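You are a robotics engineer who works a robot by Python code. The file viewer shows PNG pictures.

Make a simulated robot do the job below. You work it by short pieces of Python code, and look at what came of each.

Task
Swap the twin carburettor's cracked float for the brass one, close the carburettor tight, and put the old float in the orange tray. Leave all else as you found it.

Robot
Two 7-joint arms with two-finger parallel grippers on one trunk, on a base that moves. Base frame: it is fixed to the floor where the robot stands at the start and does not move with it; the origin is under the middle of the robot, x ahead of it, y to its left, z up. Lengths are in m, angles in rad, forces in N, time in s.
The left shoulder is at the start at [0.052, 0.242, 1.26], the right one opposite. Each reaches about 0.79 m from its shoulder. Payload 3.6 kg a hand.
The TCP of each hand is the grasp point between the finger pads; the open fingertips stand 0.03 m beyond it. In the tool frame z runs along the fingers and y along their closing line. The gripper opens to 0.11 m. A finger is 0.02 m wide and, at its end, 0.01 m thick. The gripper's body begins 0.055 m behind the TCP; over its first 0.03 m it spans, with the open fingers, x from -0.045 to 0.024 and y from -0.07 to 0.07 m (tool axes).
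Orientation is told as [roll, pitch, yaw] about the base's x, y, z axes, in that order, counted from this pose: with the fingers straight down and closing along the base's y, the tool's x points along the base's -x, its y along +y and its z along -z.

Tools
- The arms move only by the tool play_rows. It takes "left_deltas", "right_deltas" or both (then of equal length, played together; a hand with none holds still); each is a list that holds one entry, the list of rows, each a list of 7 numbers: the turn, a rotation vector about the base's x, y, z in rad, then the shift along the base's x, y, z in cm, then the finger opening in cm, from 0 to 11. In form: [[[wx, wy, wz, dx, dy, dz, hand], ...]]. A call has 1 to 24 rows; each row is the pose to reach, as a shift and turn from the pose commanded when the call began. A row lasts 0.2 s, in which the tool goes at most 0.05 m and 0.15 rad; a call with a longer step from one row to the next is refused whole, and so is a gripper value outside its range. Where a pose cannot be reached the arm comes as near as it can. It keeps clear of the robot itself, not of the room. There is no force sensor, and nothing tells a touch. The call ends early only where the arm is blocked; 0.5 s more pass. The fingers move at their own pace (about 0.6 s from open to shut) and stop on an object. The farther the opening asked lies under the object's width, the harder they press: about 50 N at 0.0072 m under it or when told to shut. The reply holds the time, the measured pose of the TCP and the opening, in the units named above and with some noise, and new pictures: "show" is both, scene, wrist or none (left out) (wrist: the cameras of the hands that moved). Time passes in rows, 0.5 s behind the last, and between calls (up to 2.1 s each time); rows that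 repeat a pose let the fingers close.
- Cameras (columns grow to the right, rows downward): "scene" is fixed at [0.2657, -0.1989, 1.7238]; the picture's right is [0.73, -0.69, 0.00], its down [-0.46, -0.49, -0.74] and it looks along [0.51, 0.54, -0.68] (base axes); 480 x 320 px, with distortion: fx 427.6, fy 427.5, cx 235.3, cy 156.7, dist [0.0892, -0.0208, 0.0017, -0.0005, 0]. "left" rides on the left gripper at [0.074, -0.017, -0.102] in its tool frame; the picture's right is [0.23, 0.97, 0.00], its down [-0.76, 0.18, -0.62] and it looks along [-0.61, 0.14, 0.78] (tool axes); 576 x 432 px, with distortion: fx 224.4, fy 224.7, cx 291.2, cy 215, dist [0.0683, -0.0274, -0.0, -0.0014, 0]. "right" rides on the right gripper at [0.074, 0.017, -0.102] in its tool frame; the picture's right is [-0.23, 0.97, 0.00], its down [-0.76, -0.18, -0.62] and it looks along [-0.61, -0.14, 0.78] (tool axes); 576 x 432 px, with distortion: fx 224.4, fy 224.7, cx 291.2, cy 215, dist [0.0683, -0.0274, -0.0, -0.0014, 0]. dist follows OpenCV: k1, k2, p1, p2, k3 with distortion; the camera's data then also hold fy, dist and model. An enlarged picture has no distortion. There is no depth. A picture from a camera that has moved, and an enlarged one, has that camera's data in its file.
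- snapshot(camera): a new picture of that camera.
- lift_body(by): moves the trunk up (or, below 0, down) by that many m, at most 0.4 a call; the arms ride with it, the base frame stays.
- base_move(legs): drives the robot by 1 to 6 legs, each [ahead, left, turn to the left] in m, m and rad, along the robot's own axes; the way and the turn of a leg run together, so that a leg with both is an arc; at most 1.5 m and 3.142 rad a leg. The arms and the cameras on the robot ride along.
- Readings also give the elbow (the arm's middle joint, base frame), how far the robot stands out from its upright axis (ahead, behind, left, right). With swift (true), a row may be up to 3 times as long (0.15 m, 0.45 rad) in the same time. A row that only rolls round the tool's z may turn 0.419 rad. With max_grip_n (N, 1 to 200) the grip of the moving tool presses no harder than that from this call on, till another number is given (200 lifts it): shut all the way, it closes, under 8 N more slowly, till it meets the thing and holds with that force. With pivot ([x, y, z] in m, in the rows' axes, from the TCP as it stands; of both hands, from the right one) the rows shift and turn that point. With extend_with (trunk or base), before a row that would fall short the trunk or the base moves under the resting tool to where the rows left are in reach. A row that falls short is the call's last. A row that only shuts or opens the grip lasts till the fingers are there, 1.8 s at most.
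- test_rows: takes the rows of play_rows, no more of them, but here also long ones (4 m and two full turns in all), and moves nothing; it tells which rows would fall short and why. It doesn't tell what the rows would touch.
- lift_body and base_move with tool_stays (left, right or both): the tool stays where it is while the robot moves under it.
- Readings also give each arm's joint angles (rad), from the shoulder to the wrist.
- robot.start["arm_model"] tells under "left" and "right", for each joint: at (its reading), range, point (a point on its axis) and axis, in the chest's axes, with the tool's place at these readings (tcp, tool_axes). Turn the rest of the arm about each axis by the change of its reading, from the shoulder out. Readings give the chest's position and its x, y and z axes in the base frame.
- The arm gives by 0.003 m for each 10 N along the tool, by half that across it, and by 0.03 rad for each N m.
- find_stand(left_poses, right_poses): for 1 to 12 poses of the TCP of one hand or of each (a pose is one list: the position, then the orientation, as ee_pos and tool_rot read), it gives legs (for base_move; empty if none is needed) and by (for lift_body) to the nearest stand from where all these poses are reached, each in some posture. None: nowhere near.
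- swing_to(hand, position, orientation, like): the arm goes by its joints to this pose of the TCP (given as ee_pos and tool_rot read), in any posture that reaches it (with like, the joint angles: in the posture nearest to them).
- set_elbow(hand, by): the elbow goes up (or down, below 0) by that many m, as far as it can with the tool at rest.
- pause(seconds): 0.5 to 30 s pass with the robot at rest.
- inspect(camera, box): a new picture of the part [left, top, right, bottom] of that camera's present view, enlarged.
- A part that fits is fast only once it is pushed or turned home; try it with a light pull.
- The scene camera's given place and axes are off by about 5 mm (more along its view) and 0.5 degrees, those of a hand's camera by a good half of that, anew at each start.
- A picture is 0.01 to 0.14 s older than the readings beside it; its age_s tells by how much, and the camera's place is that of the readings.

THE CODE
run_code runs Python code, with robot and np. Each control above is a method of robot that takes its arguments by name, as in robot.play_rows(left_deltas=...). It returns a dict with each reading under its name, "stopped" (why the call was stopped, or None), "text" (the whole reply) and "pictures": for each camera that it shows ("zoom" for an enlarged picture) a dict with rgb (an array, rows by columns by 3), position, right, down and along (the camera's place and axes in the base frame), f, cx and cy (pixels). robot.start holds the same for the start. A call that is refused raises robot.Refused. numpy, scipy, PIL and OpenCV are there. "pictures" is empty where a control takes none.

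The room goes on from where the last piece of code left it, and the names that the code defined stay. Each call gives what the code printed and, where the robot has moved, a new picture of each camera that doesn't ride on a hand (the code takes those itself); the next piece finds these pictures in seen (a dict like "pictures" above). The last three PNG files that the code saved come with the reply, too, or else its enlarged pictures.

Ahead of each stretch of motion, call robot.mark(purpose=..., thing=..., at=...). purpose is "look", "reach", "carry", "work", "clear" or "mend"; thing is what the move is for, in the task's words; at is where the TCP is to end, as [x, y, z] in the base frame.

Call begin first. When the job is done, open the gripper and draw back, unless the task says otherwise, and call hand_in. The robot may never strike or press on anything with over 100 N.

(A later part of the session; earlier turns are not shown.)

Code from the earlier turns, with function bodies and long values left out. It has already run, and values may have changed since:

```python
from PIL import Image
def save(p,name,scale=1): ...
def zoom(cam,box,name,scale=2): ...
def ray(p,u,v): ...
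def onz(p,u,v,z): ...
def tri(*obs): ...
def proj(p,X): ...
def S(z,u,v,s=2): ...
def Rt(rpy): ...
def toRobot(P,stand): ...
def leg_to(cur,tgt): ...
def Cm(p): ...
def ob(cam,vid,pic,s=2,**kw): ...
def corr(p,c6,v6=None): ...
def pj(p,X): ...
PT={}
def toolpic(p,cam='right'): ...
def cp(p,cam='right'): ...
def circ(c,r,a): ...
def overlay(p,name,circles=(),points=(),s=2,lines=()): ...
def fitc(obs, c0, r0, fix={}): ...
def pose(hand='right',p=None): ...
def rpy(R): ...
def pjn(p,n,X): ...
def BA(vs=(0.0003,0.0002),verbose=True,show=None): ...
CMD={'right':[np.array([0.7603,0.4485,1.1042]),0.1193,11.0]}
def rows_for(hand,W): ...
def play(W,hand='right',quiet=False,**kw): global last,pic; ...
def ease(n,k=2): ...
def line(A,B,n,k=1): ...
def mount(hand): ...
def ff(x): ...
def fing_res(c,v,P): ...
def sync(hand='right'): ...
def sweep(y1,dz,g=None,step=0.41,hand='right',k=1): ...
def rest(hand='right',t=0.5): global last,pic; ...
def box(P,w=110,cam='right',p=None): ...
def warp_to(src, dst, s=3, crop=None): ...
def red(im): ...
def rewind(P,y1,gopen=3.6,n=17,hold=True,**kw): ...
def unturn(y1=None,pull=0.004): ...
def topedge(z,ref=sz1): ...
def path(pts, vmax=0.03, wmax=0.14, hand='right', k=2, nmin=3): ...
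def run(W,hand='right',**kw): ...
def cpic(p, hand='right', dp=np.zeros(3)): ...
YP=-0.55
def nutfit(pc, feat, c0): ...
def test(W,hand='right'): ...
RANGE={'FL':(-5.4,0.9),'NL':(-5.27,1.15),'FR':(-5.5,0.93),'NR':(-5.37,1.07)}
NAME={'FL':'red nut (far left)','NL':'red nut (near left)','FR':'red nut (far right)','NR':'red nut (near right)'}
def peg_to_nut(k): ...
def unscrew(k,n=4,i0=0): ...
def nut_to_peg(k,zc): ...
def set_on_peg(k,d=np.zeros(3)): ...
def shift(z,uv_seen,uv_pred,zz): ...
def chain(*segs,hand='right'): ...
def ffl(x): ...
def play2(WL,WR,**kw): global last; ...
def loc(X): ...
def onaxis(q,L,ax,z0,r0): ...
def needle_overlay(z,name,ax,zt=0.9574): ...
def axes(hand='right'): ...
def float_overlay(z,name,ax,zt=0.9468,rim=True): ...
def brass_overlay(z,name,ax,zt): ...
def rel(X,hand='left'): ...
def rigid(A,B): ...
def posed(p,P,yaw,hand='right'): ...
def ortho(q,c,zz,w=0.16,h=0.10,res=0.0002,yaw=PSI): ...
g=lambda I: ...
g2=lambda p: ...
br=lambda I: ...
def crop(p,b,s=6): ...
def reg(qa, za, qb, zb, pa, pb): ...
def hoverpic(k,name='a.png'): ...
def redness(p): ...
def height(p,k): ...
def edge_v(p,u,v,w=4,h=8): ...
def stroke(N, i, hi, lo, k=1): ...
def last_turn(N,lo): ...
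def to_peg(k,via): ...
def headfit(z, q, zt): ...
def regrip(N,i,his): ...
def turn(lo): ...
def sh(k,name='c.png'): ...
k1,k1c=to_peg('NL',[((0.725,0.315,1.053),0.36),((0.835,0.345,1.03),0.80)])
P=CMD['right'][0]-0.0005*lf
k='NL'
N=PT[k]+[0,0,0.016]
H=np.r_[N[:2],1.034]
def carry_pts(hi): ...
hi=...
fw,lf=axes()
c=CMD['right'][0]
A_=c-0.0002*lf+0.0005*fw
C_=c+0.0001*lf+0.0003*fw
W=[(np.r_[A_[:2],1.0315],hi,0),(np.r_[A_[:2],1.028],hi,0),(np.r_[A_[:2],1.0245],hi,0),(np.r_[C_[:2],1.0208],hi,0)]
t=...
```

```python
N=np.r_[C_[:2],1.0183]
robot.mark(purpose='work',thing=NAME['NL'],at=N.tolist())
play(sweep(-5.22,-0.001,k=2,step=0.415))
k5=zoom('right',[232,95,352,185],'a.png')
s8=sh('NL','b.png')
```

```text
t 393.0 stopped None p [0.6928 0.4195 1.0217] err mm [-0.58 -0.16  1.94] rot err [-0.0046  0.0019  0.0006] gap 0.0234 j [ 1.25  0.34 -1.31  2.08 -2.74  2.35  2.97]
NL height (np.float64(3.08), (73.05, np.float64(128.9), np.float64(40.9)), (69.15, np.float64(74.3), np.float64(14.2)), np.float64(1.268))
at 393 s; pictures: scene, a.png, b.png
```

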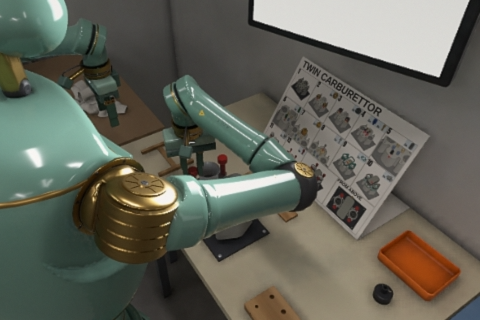

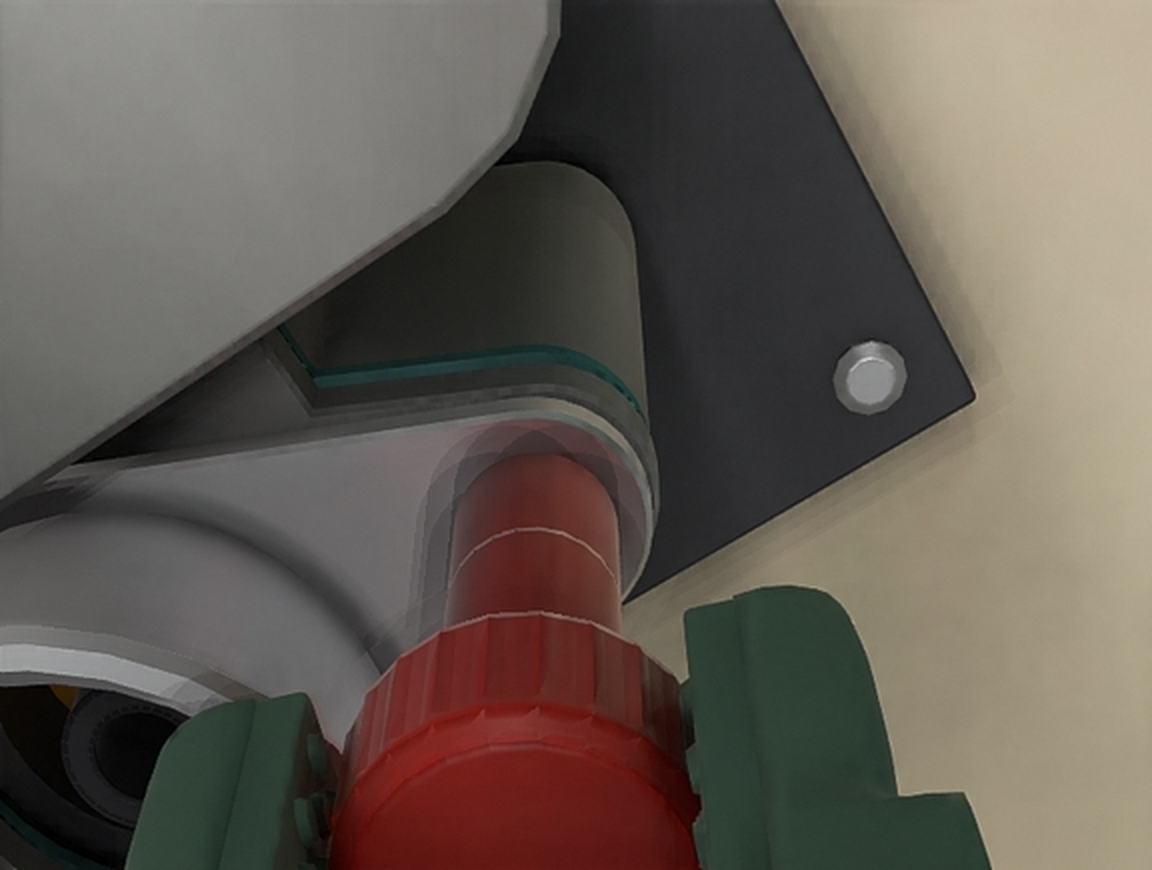

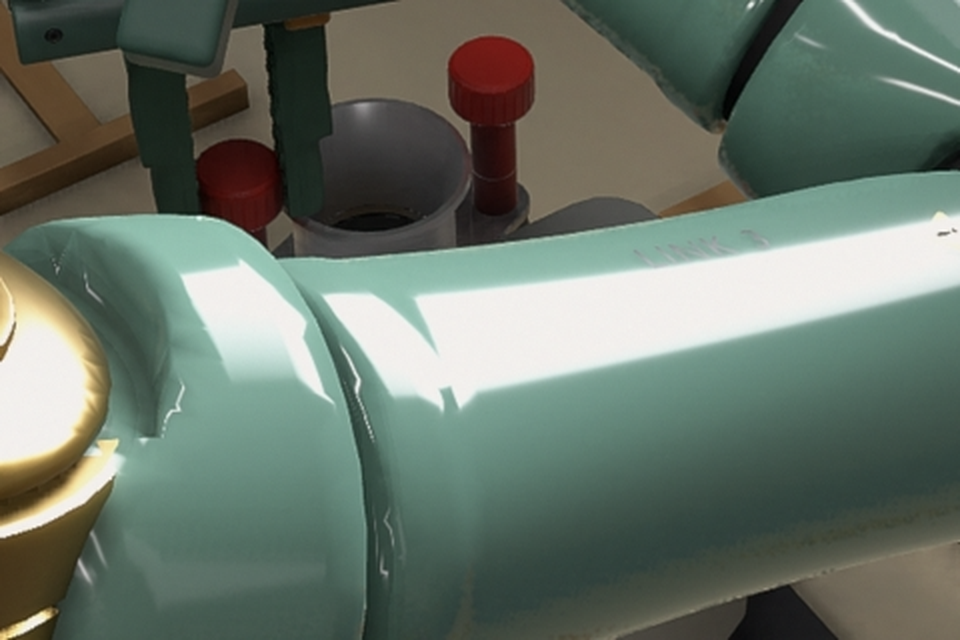

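```python
for i in (1,2):
    regrip(N,i,(1.26,1.22,1.17)); turn(-5.25); sh('NL')
```

```text
hi 1.26 j7 -2.927
t 401.4 stopped None p [0.6933 0.421  1.0212] err mm [-0.06  1.27  0.91] rot err [-0.003   0.0033 -0.0045] gap 0.0233 j [ 1.27  0.34 -1.33  2.07 -2.71  2.33  3.02]
NL height (np.float64(1.97), (73.05, np.float64(128.9), np.float64(40.9)), (70.55, np.float64(74.6), np.float64(14.3)), np.float64(1.268))
hi 1.26 j7 -2.929
t 410.2 stopped None p [0.6945 0.4216 1.02  ] err mm [1.11 1.86 0.69] rot err [ 0.0004  0.0027 -0.0052] gap 0.0234 j [ 1.26  0.34 -1.33  2.07 -2.71  2.32  3.02]
NL height (np.float64(0.95), (73.05, np.float64(128.9), np.float64(40.9)), (71.85, np.float64(74.3), np.float64(14.5)), np.float64(1.268))
at 410 s; pictures: scene, c.png
```

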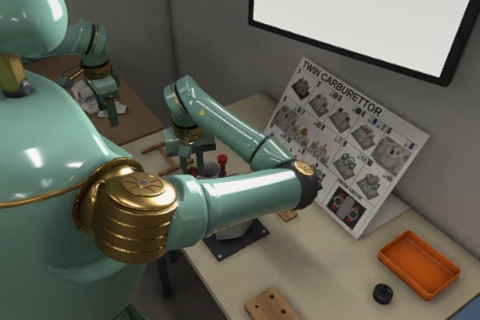

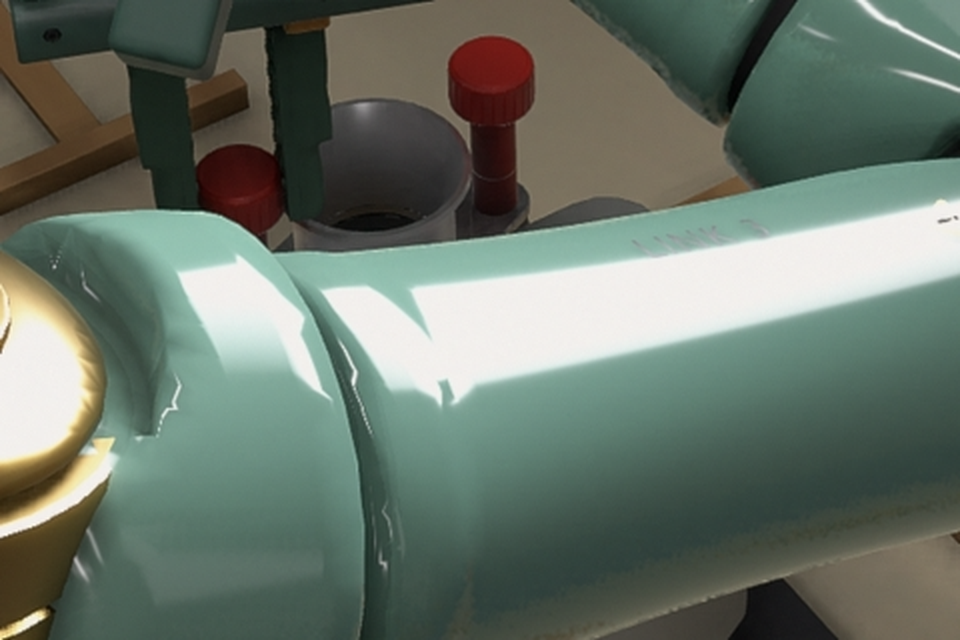

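```python
regrip(N,3,(1.26,1.22,1.17))
k7=zoom('right',[232,130,352,220],'a.png')
last_turn(N,-5.25)
k8=zoom('right',[232,130,352,220],'b.png'); s9=sh('NL')
```

```text
hi 1.26 j7 -2.925
t 419.5 stopped None p [0.6946 0.4208 1.019 ] err mm [1.21 1.1  0.72] rot err [0.0009 0.0022 0.0037] gap 0.0234 j [ 1.27  0.35 -1.34  2.07 -2.7   2.31  3.03]
NL height (np.float64(-0.08), (73.05, np.float64(128.9), np.float64(40.9)), (73.15, np.float64(73.8), np.float64(14.6)), np.float64(1.268))
at 419 s; pictures: scene, a.png, b.png, c.png
```

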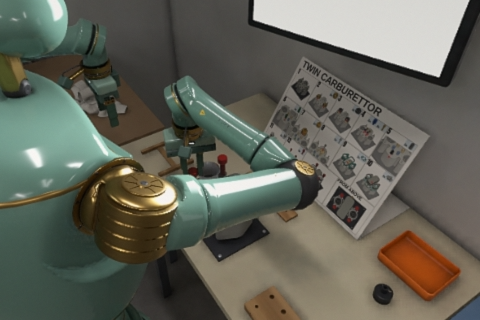

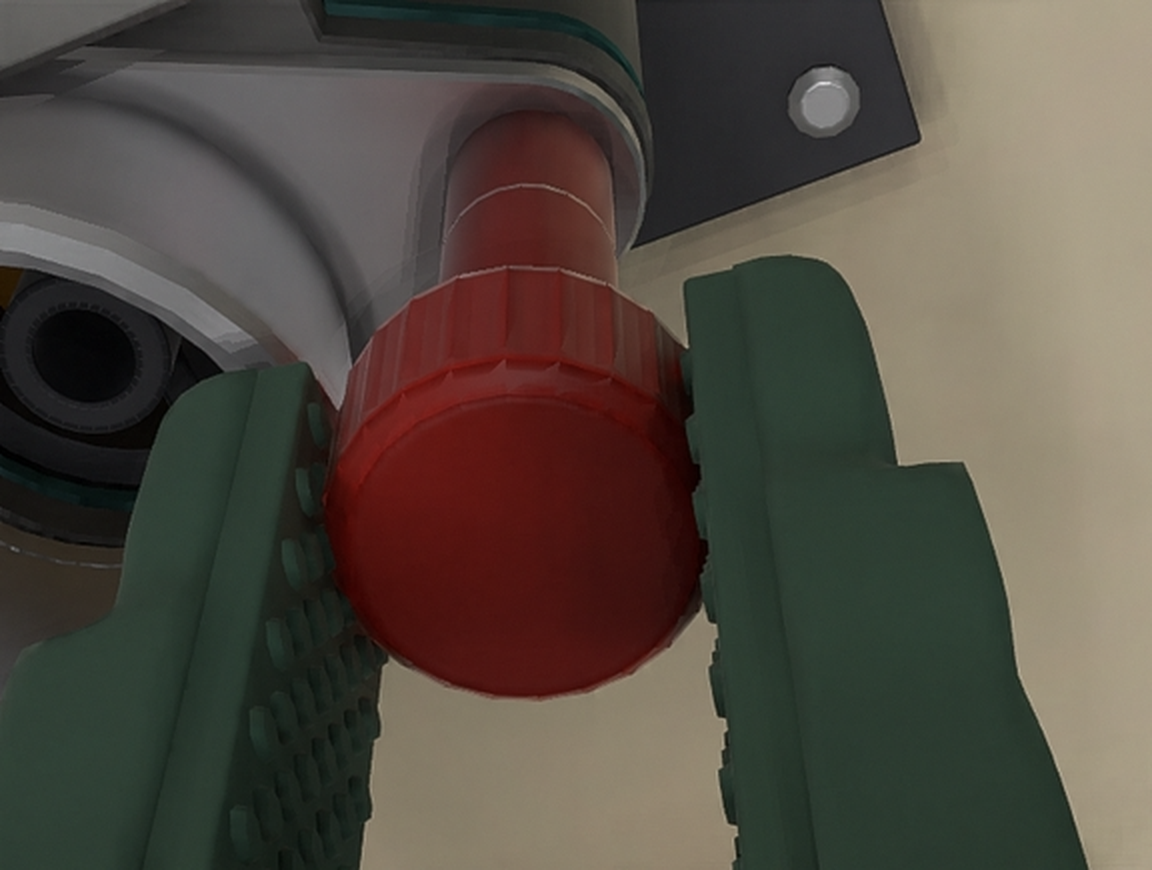

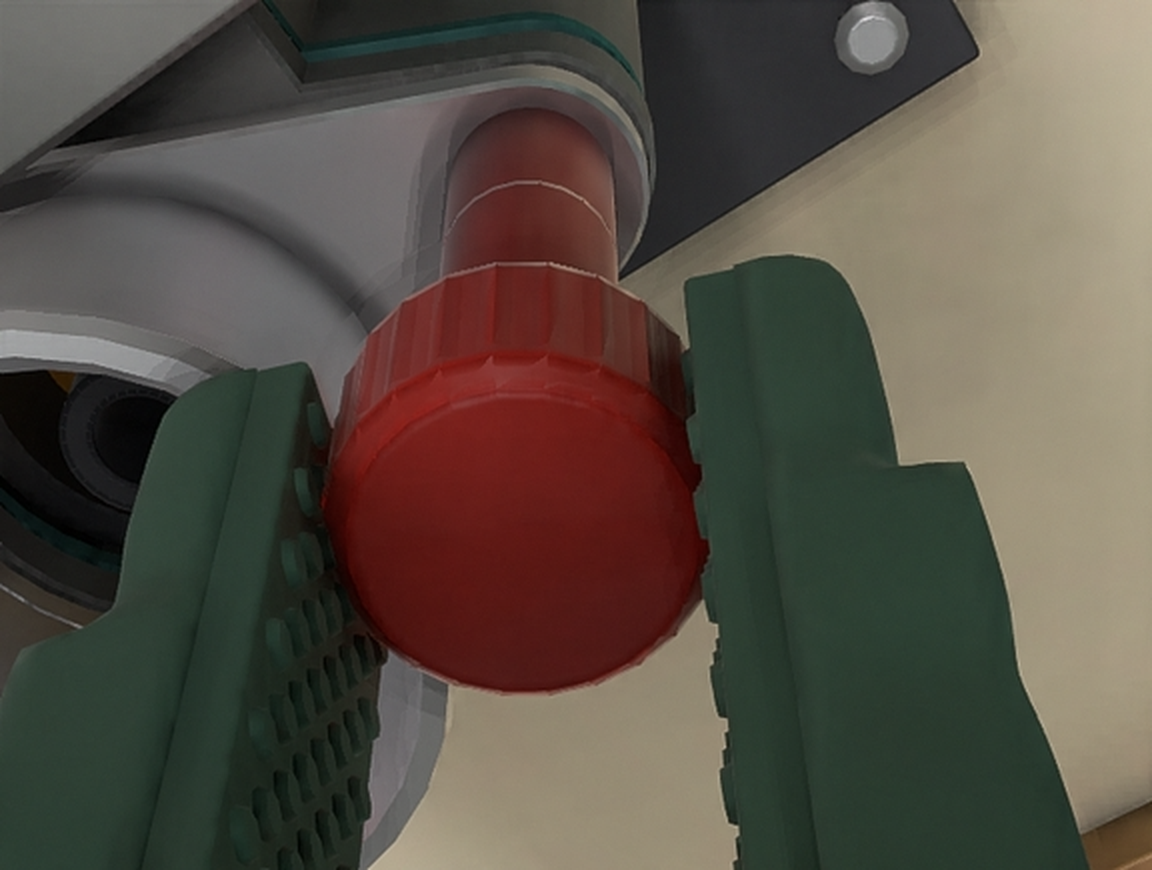

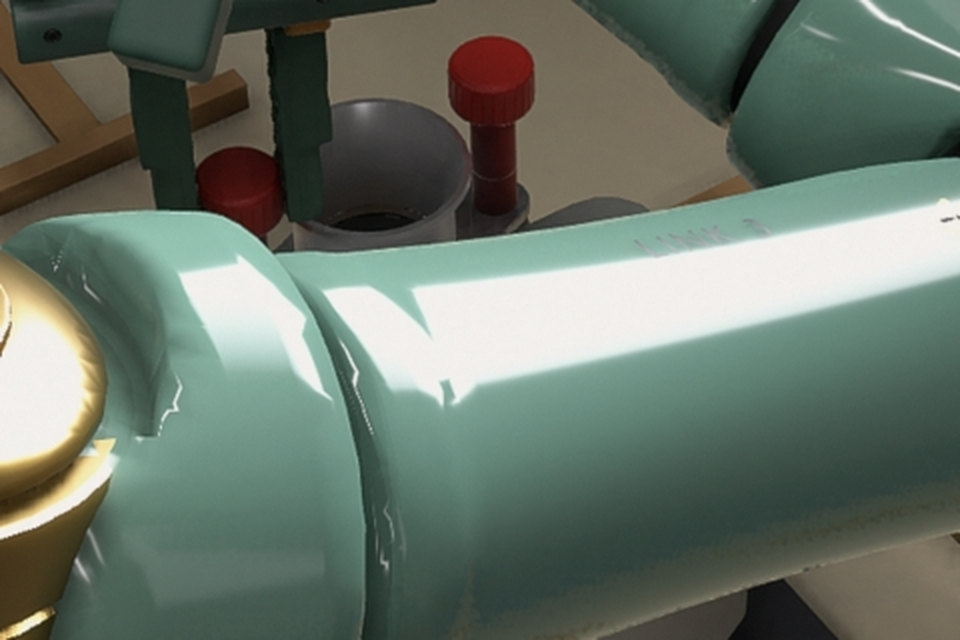

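```python
p,y,_=CMD['right']
for y1 in (-5.42,-5.39,-5.36,-5.33):
    W=[(p,(y+y1)/2,0),(p,y1,0)]; t=test(W)
    if 'every row' in t: break
print(y1,t); assert 'every row' in t
play(W)
k9=zoom('right',[232,130,352,220],'a.png'); s10=sh('NL','b.png')
Image.fromarray(np.vstack([br(crop(q,(160,120,350,215),5)) for q in (k8,k9)])).save('c.png')
```

```text
-5.42 every row is in reach
t 420.2 stopped None p [0.6944 0.421  1.0189] err mm [1.05 1.25 0.63] rot err [0.0028 0.0071 0.0515] gap 0.0234 j [ 1.2   0.33 -1.26  2.07 -2.84  2.44  3.03]
NL height (np.float64(-0.04), (73.05, np.float64(128.9), np.float64(40.9)), (73.1, np.float64(75.0), np.float64(14.6)), np.float64(1.268))
at 420 s; pictures: scene, a.png, b.png, c.png
```

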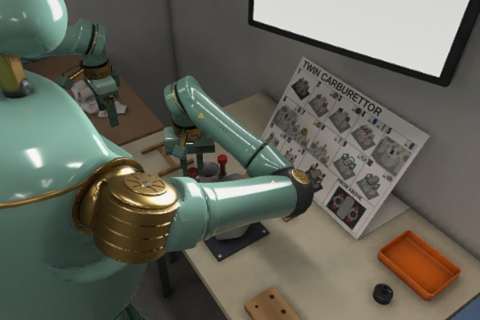

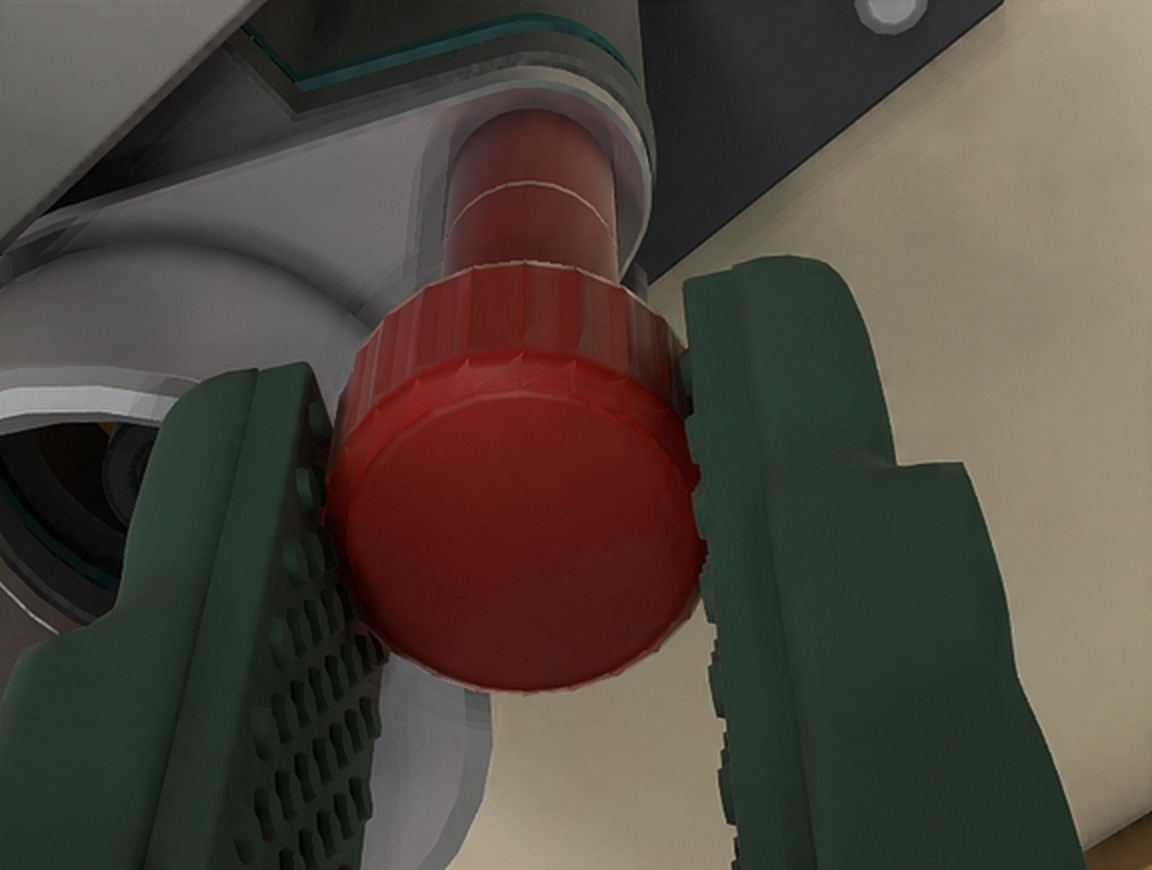

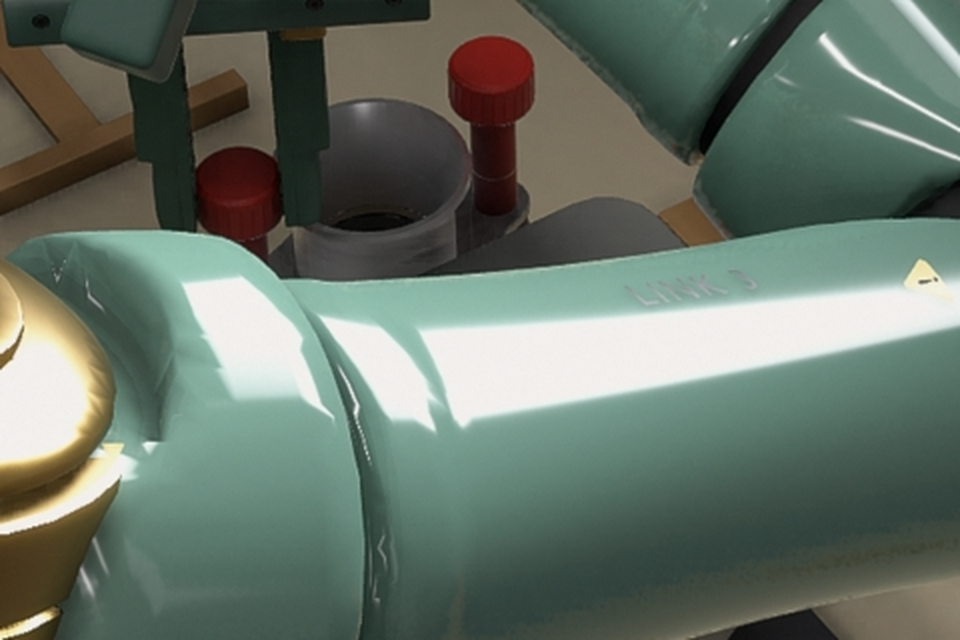

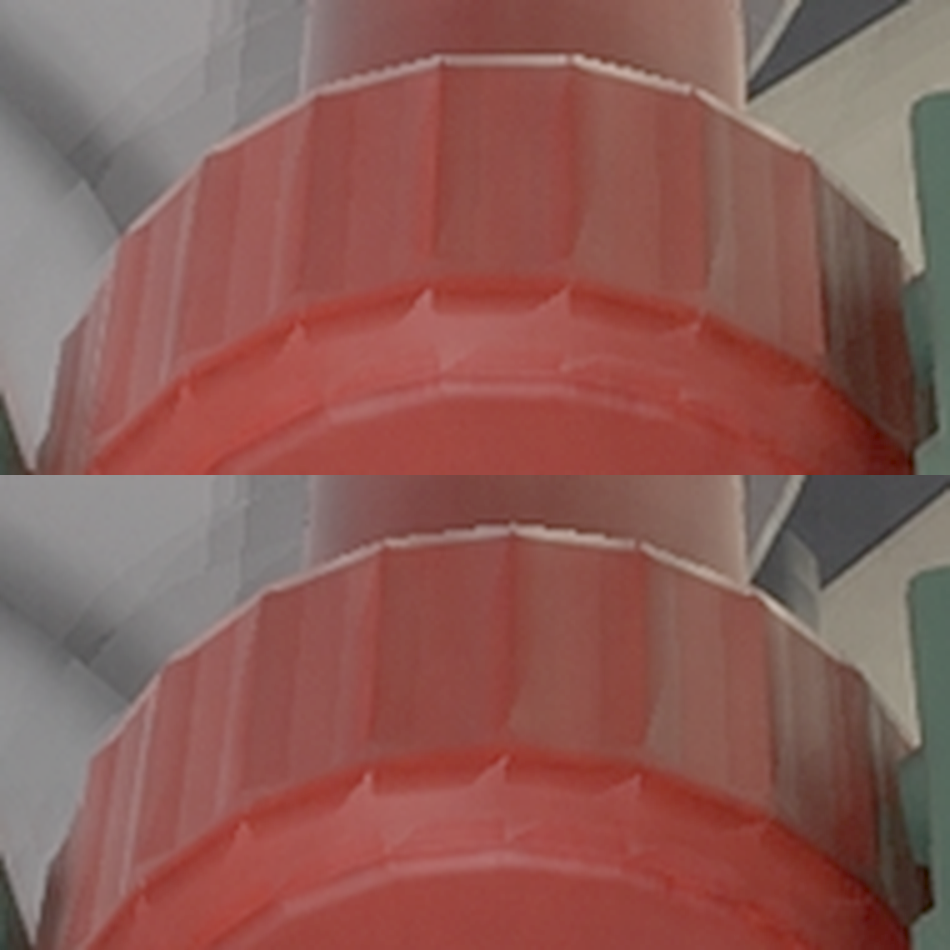

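```python
j1,j1c=to_peg('FR',[((0.733,0.385,1.054),0.38),((0.83,0.318,1.03),0.80)])
print(headfit(j1,j1c,0.9125))
s11=sh('NL','b.png')
```

```text
17 every row is in reach
t 424.8 stopped None p [0.8722 0.3049 0.9313] err mm [ 2.4  -0.88  1.3 ] rot err [0.0031 0.0061 0.0405] gap 0.0383 j [ 1.63  0.55 -1.94  1.52 -1.97  1.39 -1.92]
t 425.3 p [0.8714 0.3047 0.9306] err mm [ 1.57 -1.03  0.64] rot err [0.0036 0.0068 0.0506] gap 0.0383
(array([ -2.4 ,  -0.98, -17.5 ]), np.float64(12.07), np.float64(0.38))
NL height (np.float64(-0.04), (73.05, np.float64(128.9), np.float64(40.9)), (73.1, np.float64(111.0), np.float64(41.5)), np.float64(1.268))
at 425 s; pictures: scene, a.png, b.png
```

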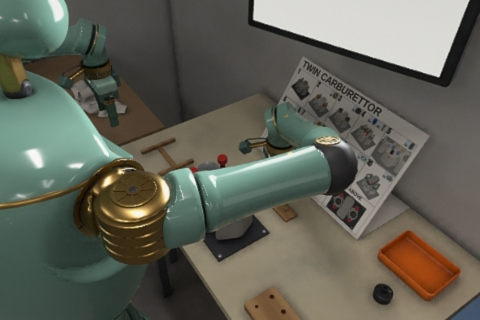

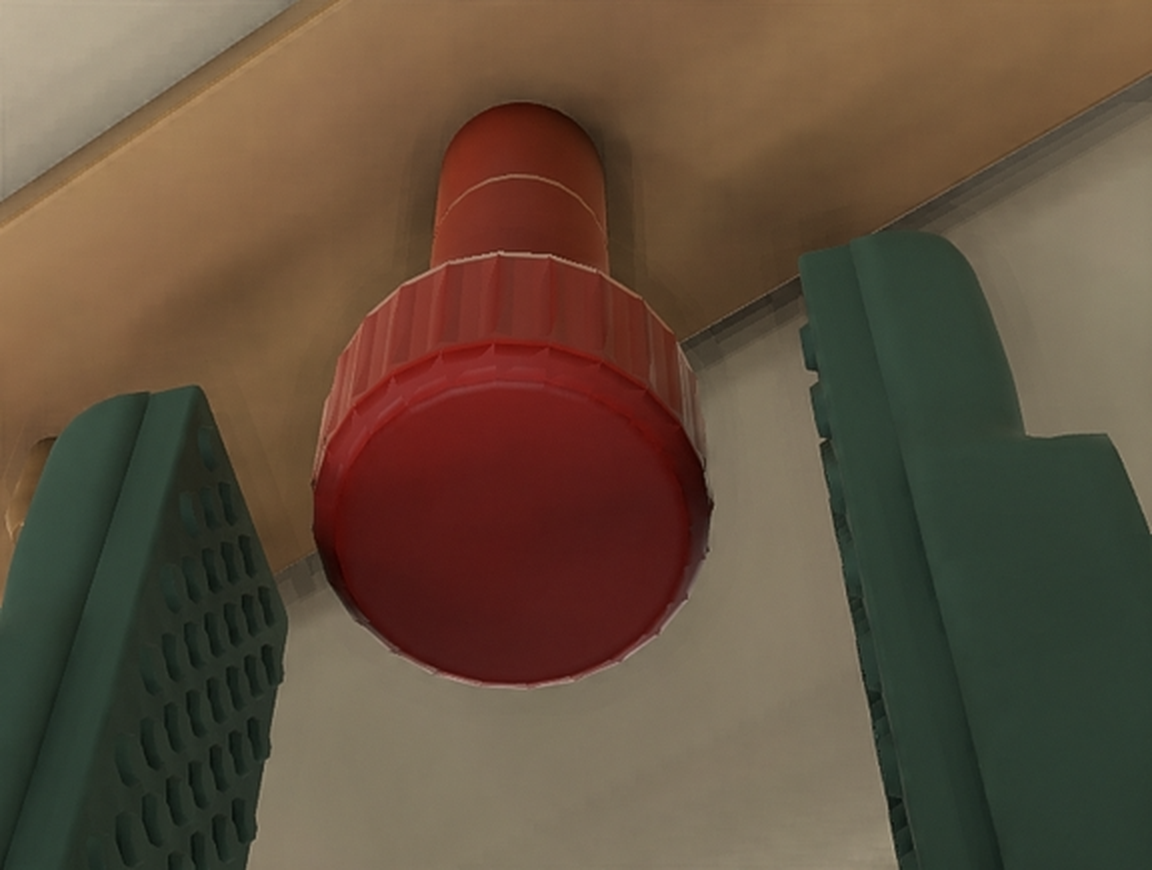

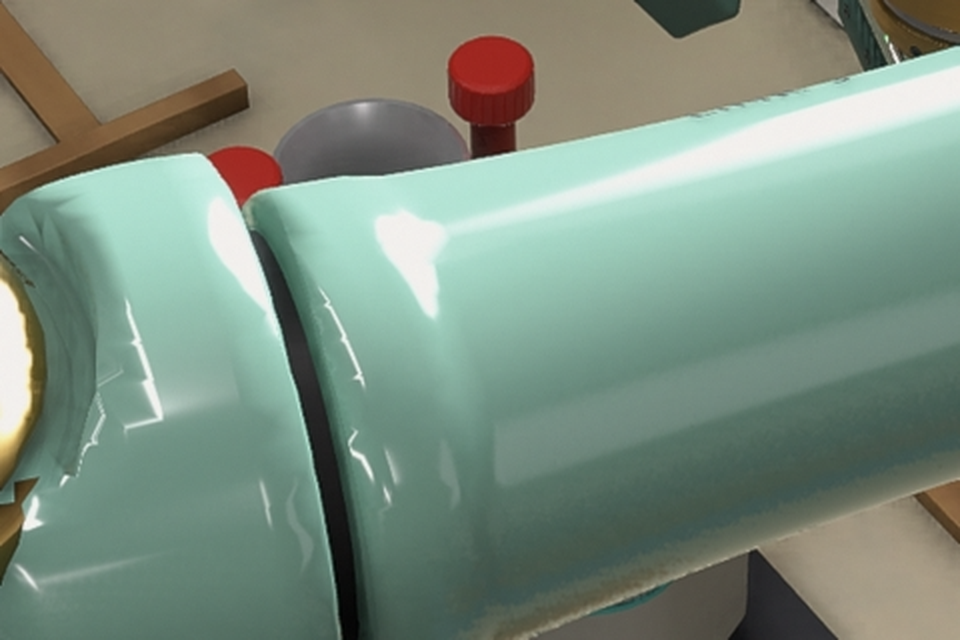

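```python
CMD['right'][1]=YP+0.048; YQ=CMD['right'][1]
fw,lf=axes(); d=-0.0022*fw-0.0005*lf
w=-0.003*fw-0.004*lf
r=robot.play_rows(right_deltas=[[[*w.tolist(),*(d*100).tolist(),3.3],[*w.tolist(),*(d*100).tolist(),0.0]]],max_grip_n=35); last=r
print(r['stopped'],r['right_ee_pos'],r['right_tool_rot'],r['right_finger_gap'])
P=CMD['right'][0]+0.5*d; CMD['right']=[P,YQ,0.0]     # half of the correction is drift of the tracked pose
j2=zoom('right',[232,130,352,220],'c.png')
k='FR'; lo,hi=RANGE[k]; N=PT[k]+[0,0,0.016]; H=np.r_[N[:2],1.034]
def carry_pts(hi): return [(P+[0,0,0.032],YQ+0.05,0),(np.array([0.848,0.296,1.012]),YQ+0.5,0),(np.array([0.80,0.287,1.044]),hi-0.42,0),(H+[0.003,-0.0005,0.007],hi-0.03,0),(H,hi,0)]
for hi in (1.04,1.0,0.96,0.92,0.88,0.84):
    W=path(carry_pts(hi),vmax=0.03); t=test(W+[(np.r_[N[:2],1.0208],hi+0.06,0)])
    if 'every row' in t: break
print(hi,len(W),t); assert 'every row' in t
robot.mark(purpose='carry',thing=NAME[k],at=(N+[0,0,0.004]).tolist())
run(W); rest()
j3,j3c=hoverpic('FR')
```

```text
None [0.8694, 0.3054, 0.9295] [0.007, 0.002, -0.505] 0.0235
0.92 15 every row is in reach
t 430.1 stopped None p [0.7577 0.2918 1.0343] err mm [0.21 0.61 0.35] rot err [-0.0008 -0.0005 -0.0035] gap 0.0234 j [ 2.05  0.7  -2.14  2.12 -1.86  1.37 -3.01]
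t 430.6 p [0.7577 0.292  1.0346] err mm [0.17 0.84 0.55] rot err [-0.0009 -0.0005 -0.0046] gap 0.0234
at 431 s; pictures: scene, c.png, a.png, b.png
```

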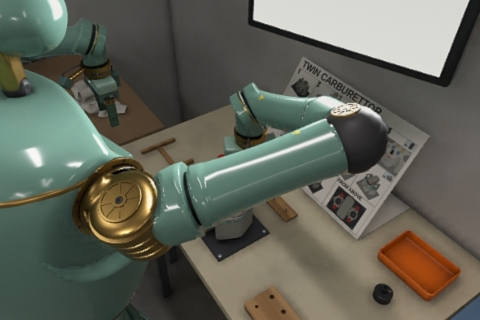

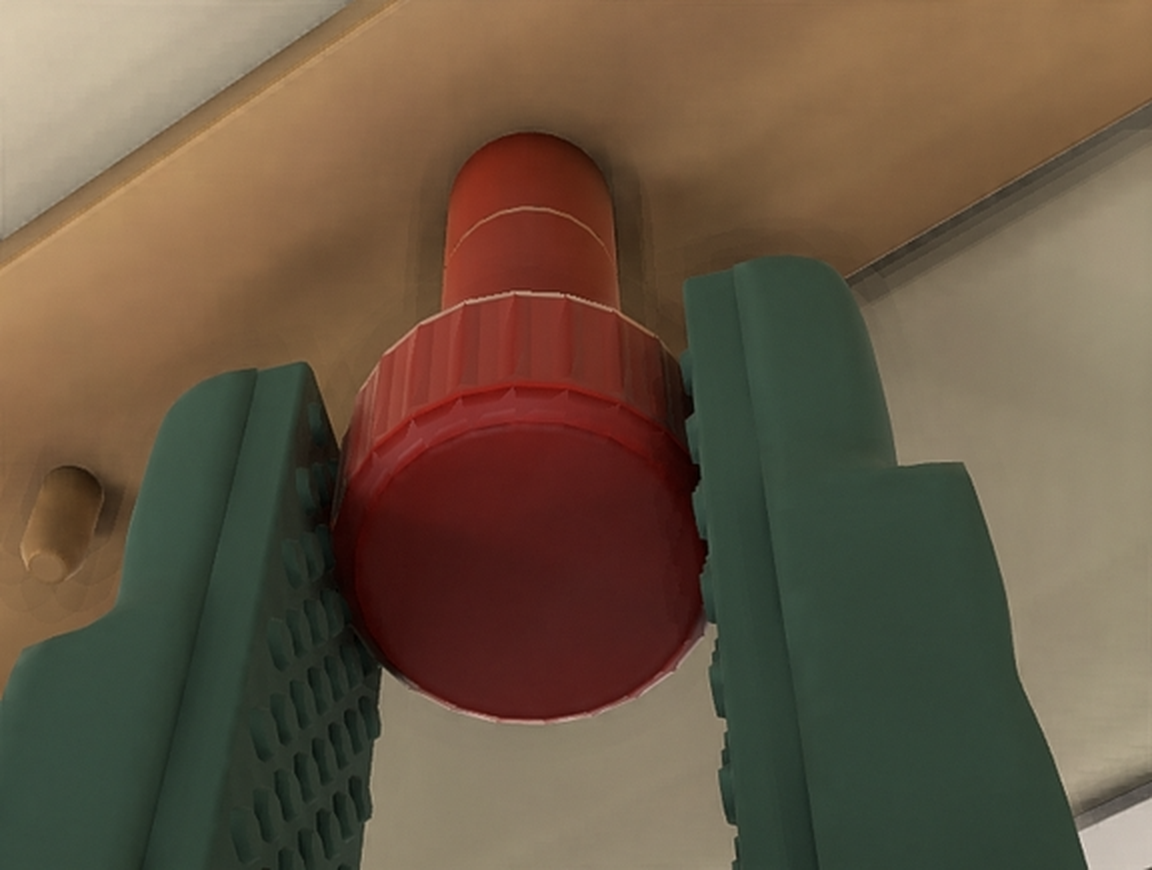

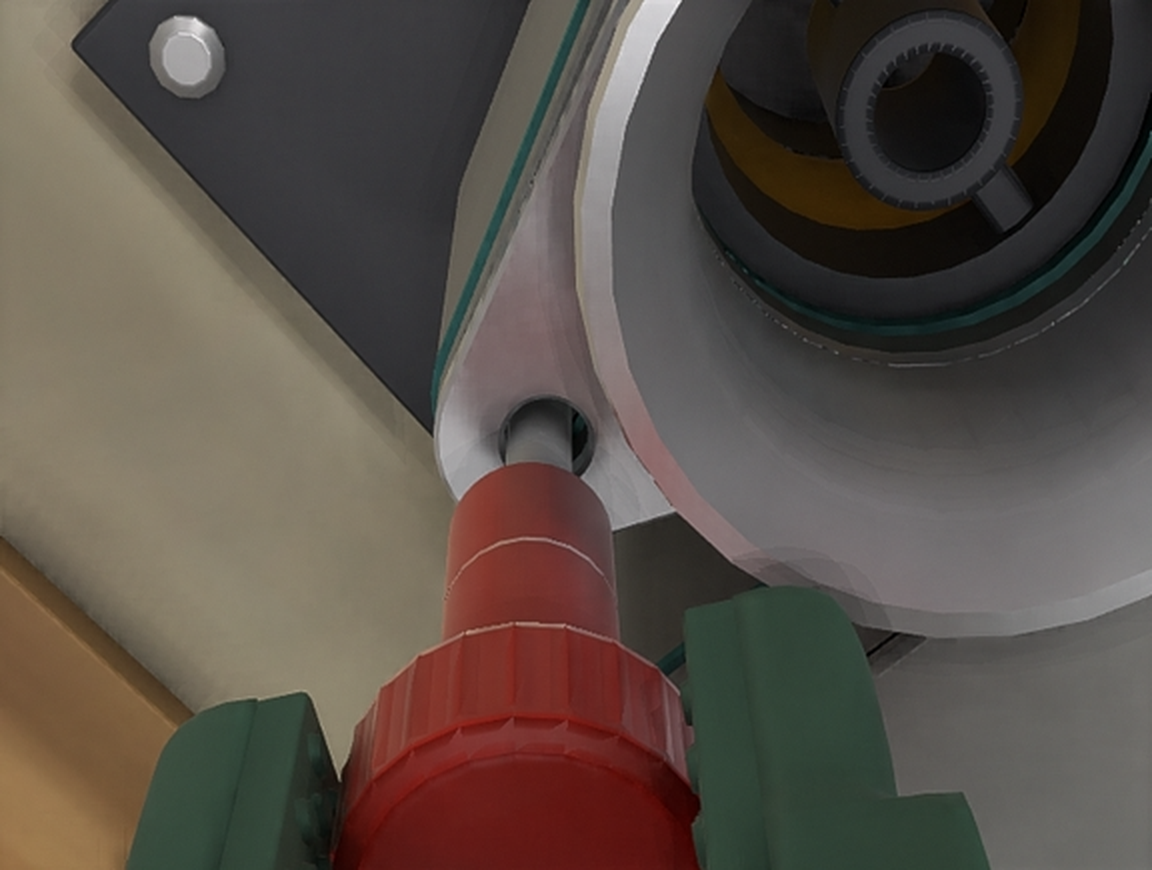

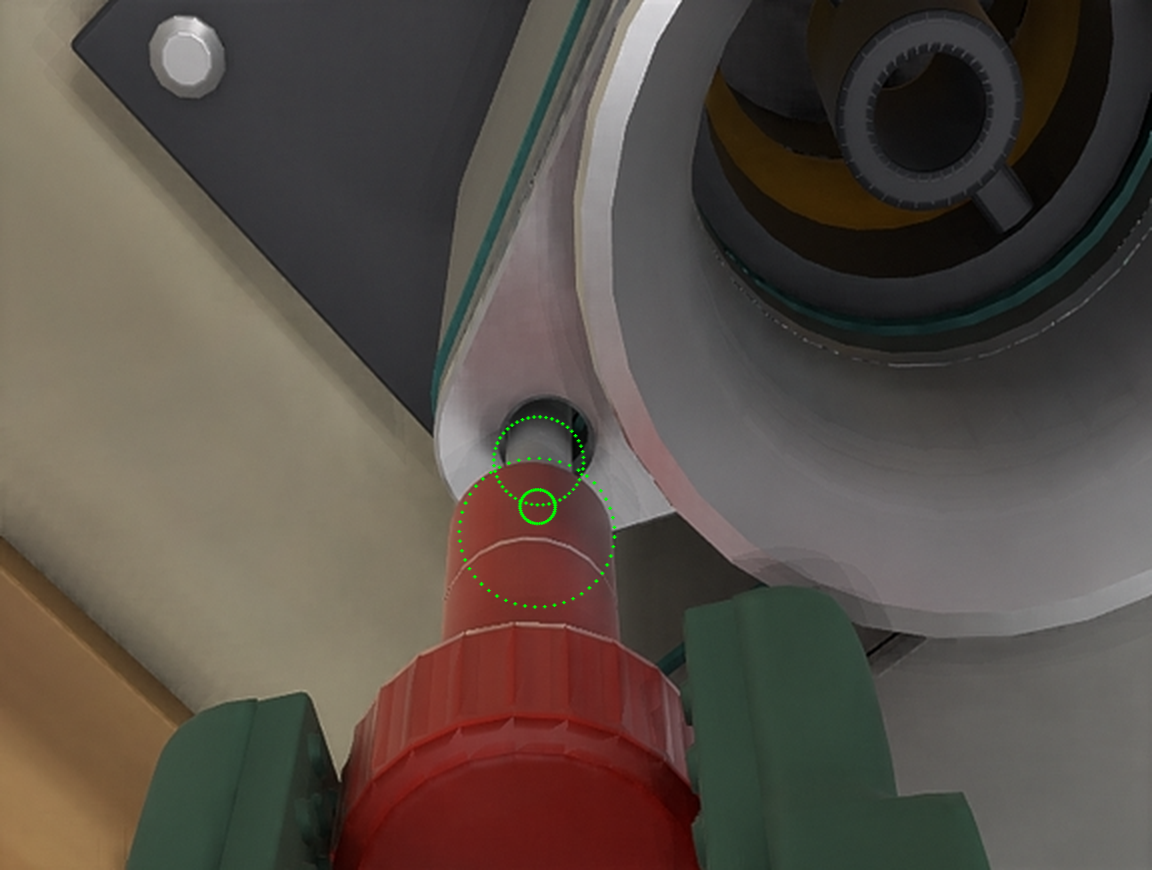

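```python
fw,lf=axes(); c=CMD['right'][0]
A_=c+0.0006*lf-0.0008*fw; C_=c+0.0001*lf-0.0007*fw
W=[(np.r_[A_[:2],1.032],hi,0),(np.r_[A_[:2],1.028],hi,0),(np.r_[A_[:2],1.0245],hi,0),(np.r_[C_[:2],1.0208],hi,0)]
play(W)
j4=zoom('right',[232,95,352,185],'a.png')
for lo in (-5.7,-5.65,-5.6,-5.55):
    t=test(sweep(lo,-0.001,step=0.4)); print(lo,t[:100])
```

```text
t 431.7 stopped None p [0.7572 0.2918 1.0216] err mm [0.15 1.11 0.77] rot err [ 0.0007  0.0002 -0.0057] gap 0.0236 j [ 2.02  0.69 -2.15  2.11 -1.88  1.35 -2.99]
-5.7 every row is in reach
-5.65 every row is in reach
-5.6 every row is in reach
-5.55 every row is in reach
at 432 s; pictures: scene, a.png
```

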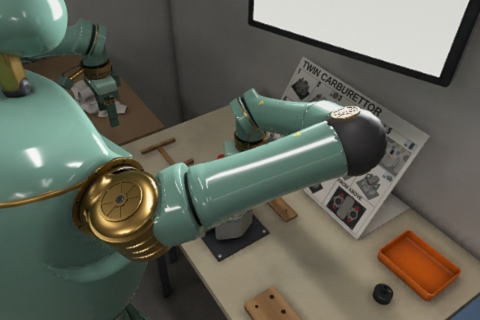

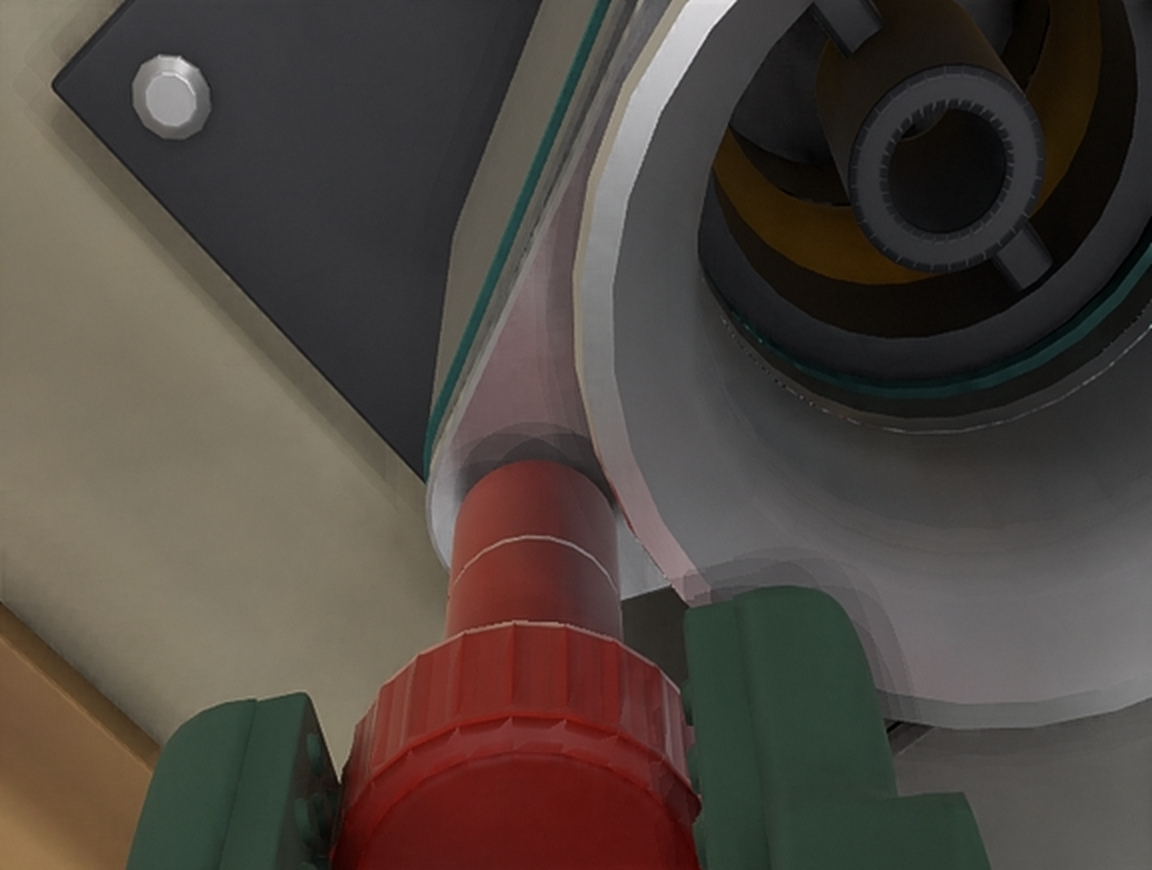

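```python
N=np.r_[C_[:2],1.0183]
robot.mark(purpose='work',thing=NAME['FR'],at=N.tolist())
play(sweep(-5.58,-0.001,k=2,step=0.415))
j5=zoom('right',[232,95,352,185],'a.png')
s12=sh('FR','b.png')
```

```text
t 435.6 stopped None p [0.7567 0.2904 1.0218] err mm [-0.28 -0.27  2.02] rot err [-0.0035  0.0019 -0.0087] gap 0.0236 j [ 1.2   0.75 -1.18  2.12 -2.64  2.26  3.02]
FR height (np.float64(2.83), (136.1, np.float64(100.4), np.float64(43.7)), (132.5, np.float64(71.5), np.float64(12.0)), np.float64(1.272))
at 436 s; pictures: scene, a.png, b.png
```

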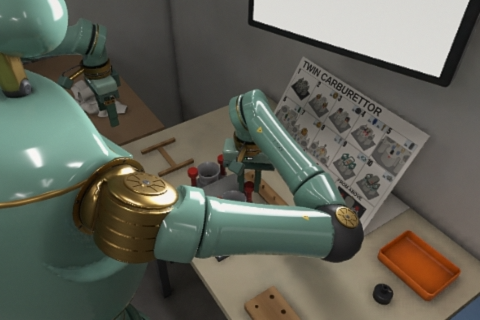

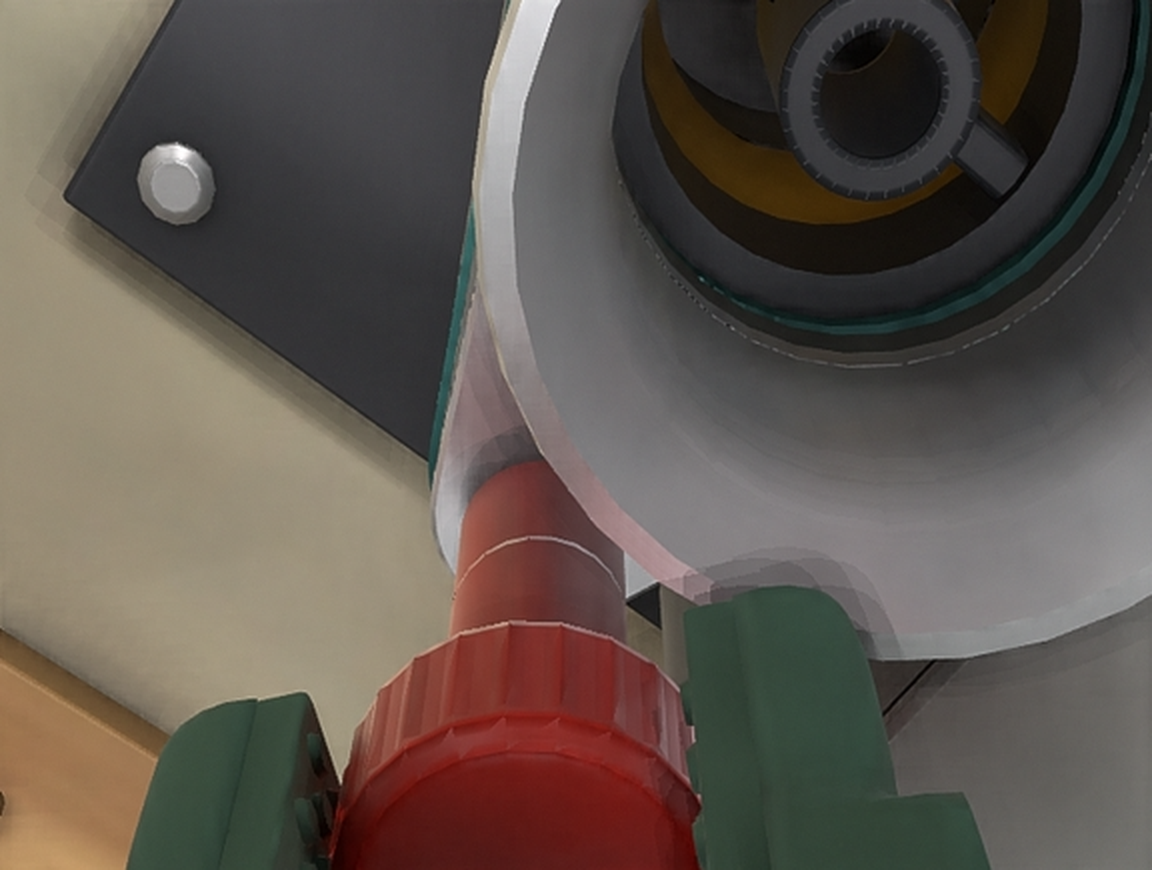

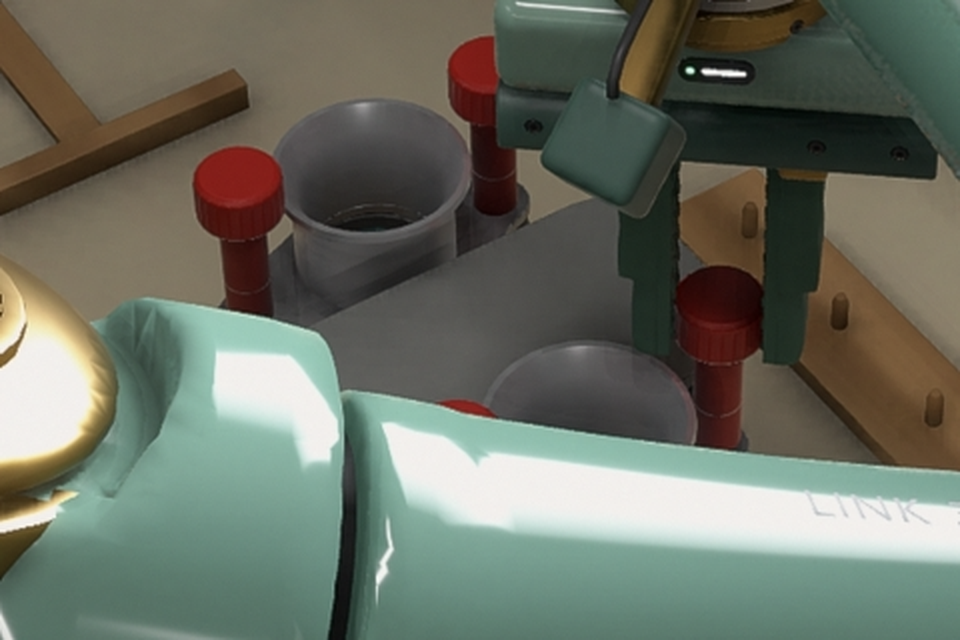

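```python
for i in (1,2):
    regrip(N,i,(0.92,0.88)); turn(-5.58); sh('FR')
regrip(N,3,(0.92,0.88))
j7=zoom('right',[232,130,352,220],'a.png')
last_turn(N,-5.58)
j8=zoom('right',[232,130,352,220],'b.png'); s13=sh('FR')
```

```text
hi 0.92 j7 -3.012
t 444.1 stopped None p [0.7586 0.2911 1.0214] err mm [1.6  0.48 1.12] rot err [-0.0041  0.0033 -0.0075] gap 0.0232 j [ 1.2   0.75 -1.18  2.11 -2.64  2.26  3.02]
FR height (np.float64(1.85), (136.1, np.float64(100.4), np.float64(43.7)), (133.75, np.float64(71.1), np.float64(12.0)), np.float64(1.272))
hi 0.92 j7 -3.014
t 453.1 stopped None p [0.757  0.2914 1.0218] err mm [-0.05  0.71  2.47] rot err [-0.0018 -0.0005 -0.0104] gap 0.0232 j [ 1.19  0.75 -1.17  2.12 -2.65  2.26  3.02]
FR height (np.float64(0.9), (136.1, np.float64(100.4), np.float64(43.7)), (134.95, np.float64(70.8), np.float64(12.7)), np.float64(1.272))
hi 0.92 j7 -3.018
t 462.8 stopped None p [0.7576 0.2917 1.0195] err mm [0.6  1.02 1.21] rot err [-0.0003 -0.0001  0.0046] gap 0.0233 j [ 1.18  0.75 -1.17  2.11 -2.65  2.26  3.  ]
FR height (np.float64(-0.2), (136.1, np.float64(100.4), np.float64(43.7)), (136.35, np.float64(70.8), np.float64(13.3)), np.float64(1.272))
at 463 s; pictures: scene, a.png, b.png, c.png
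```

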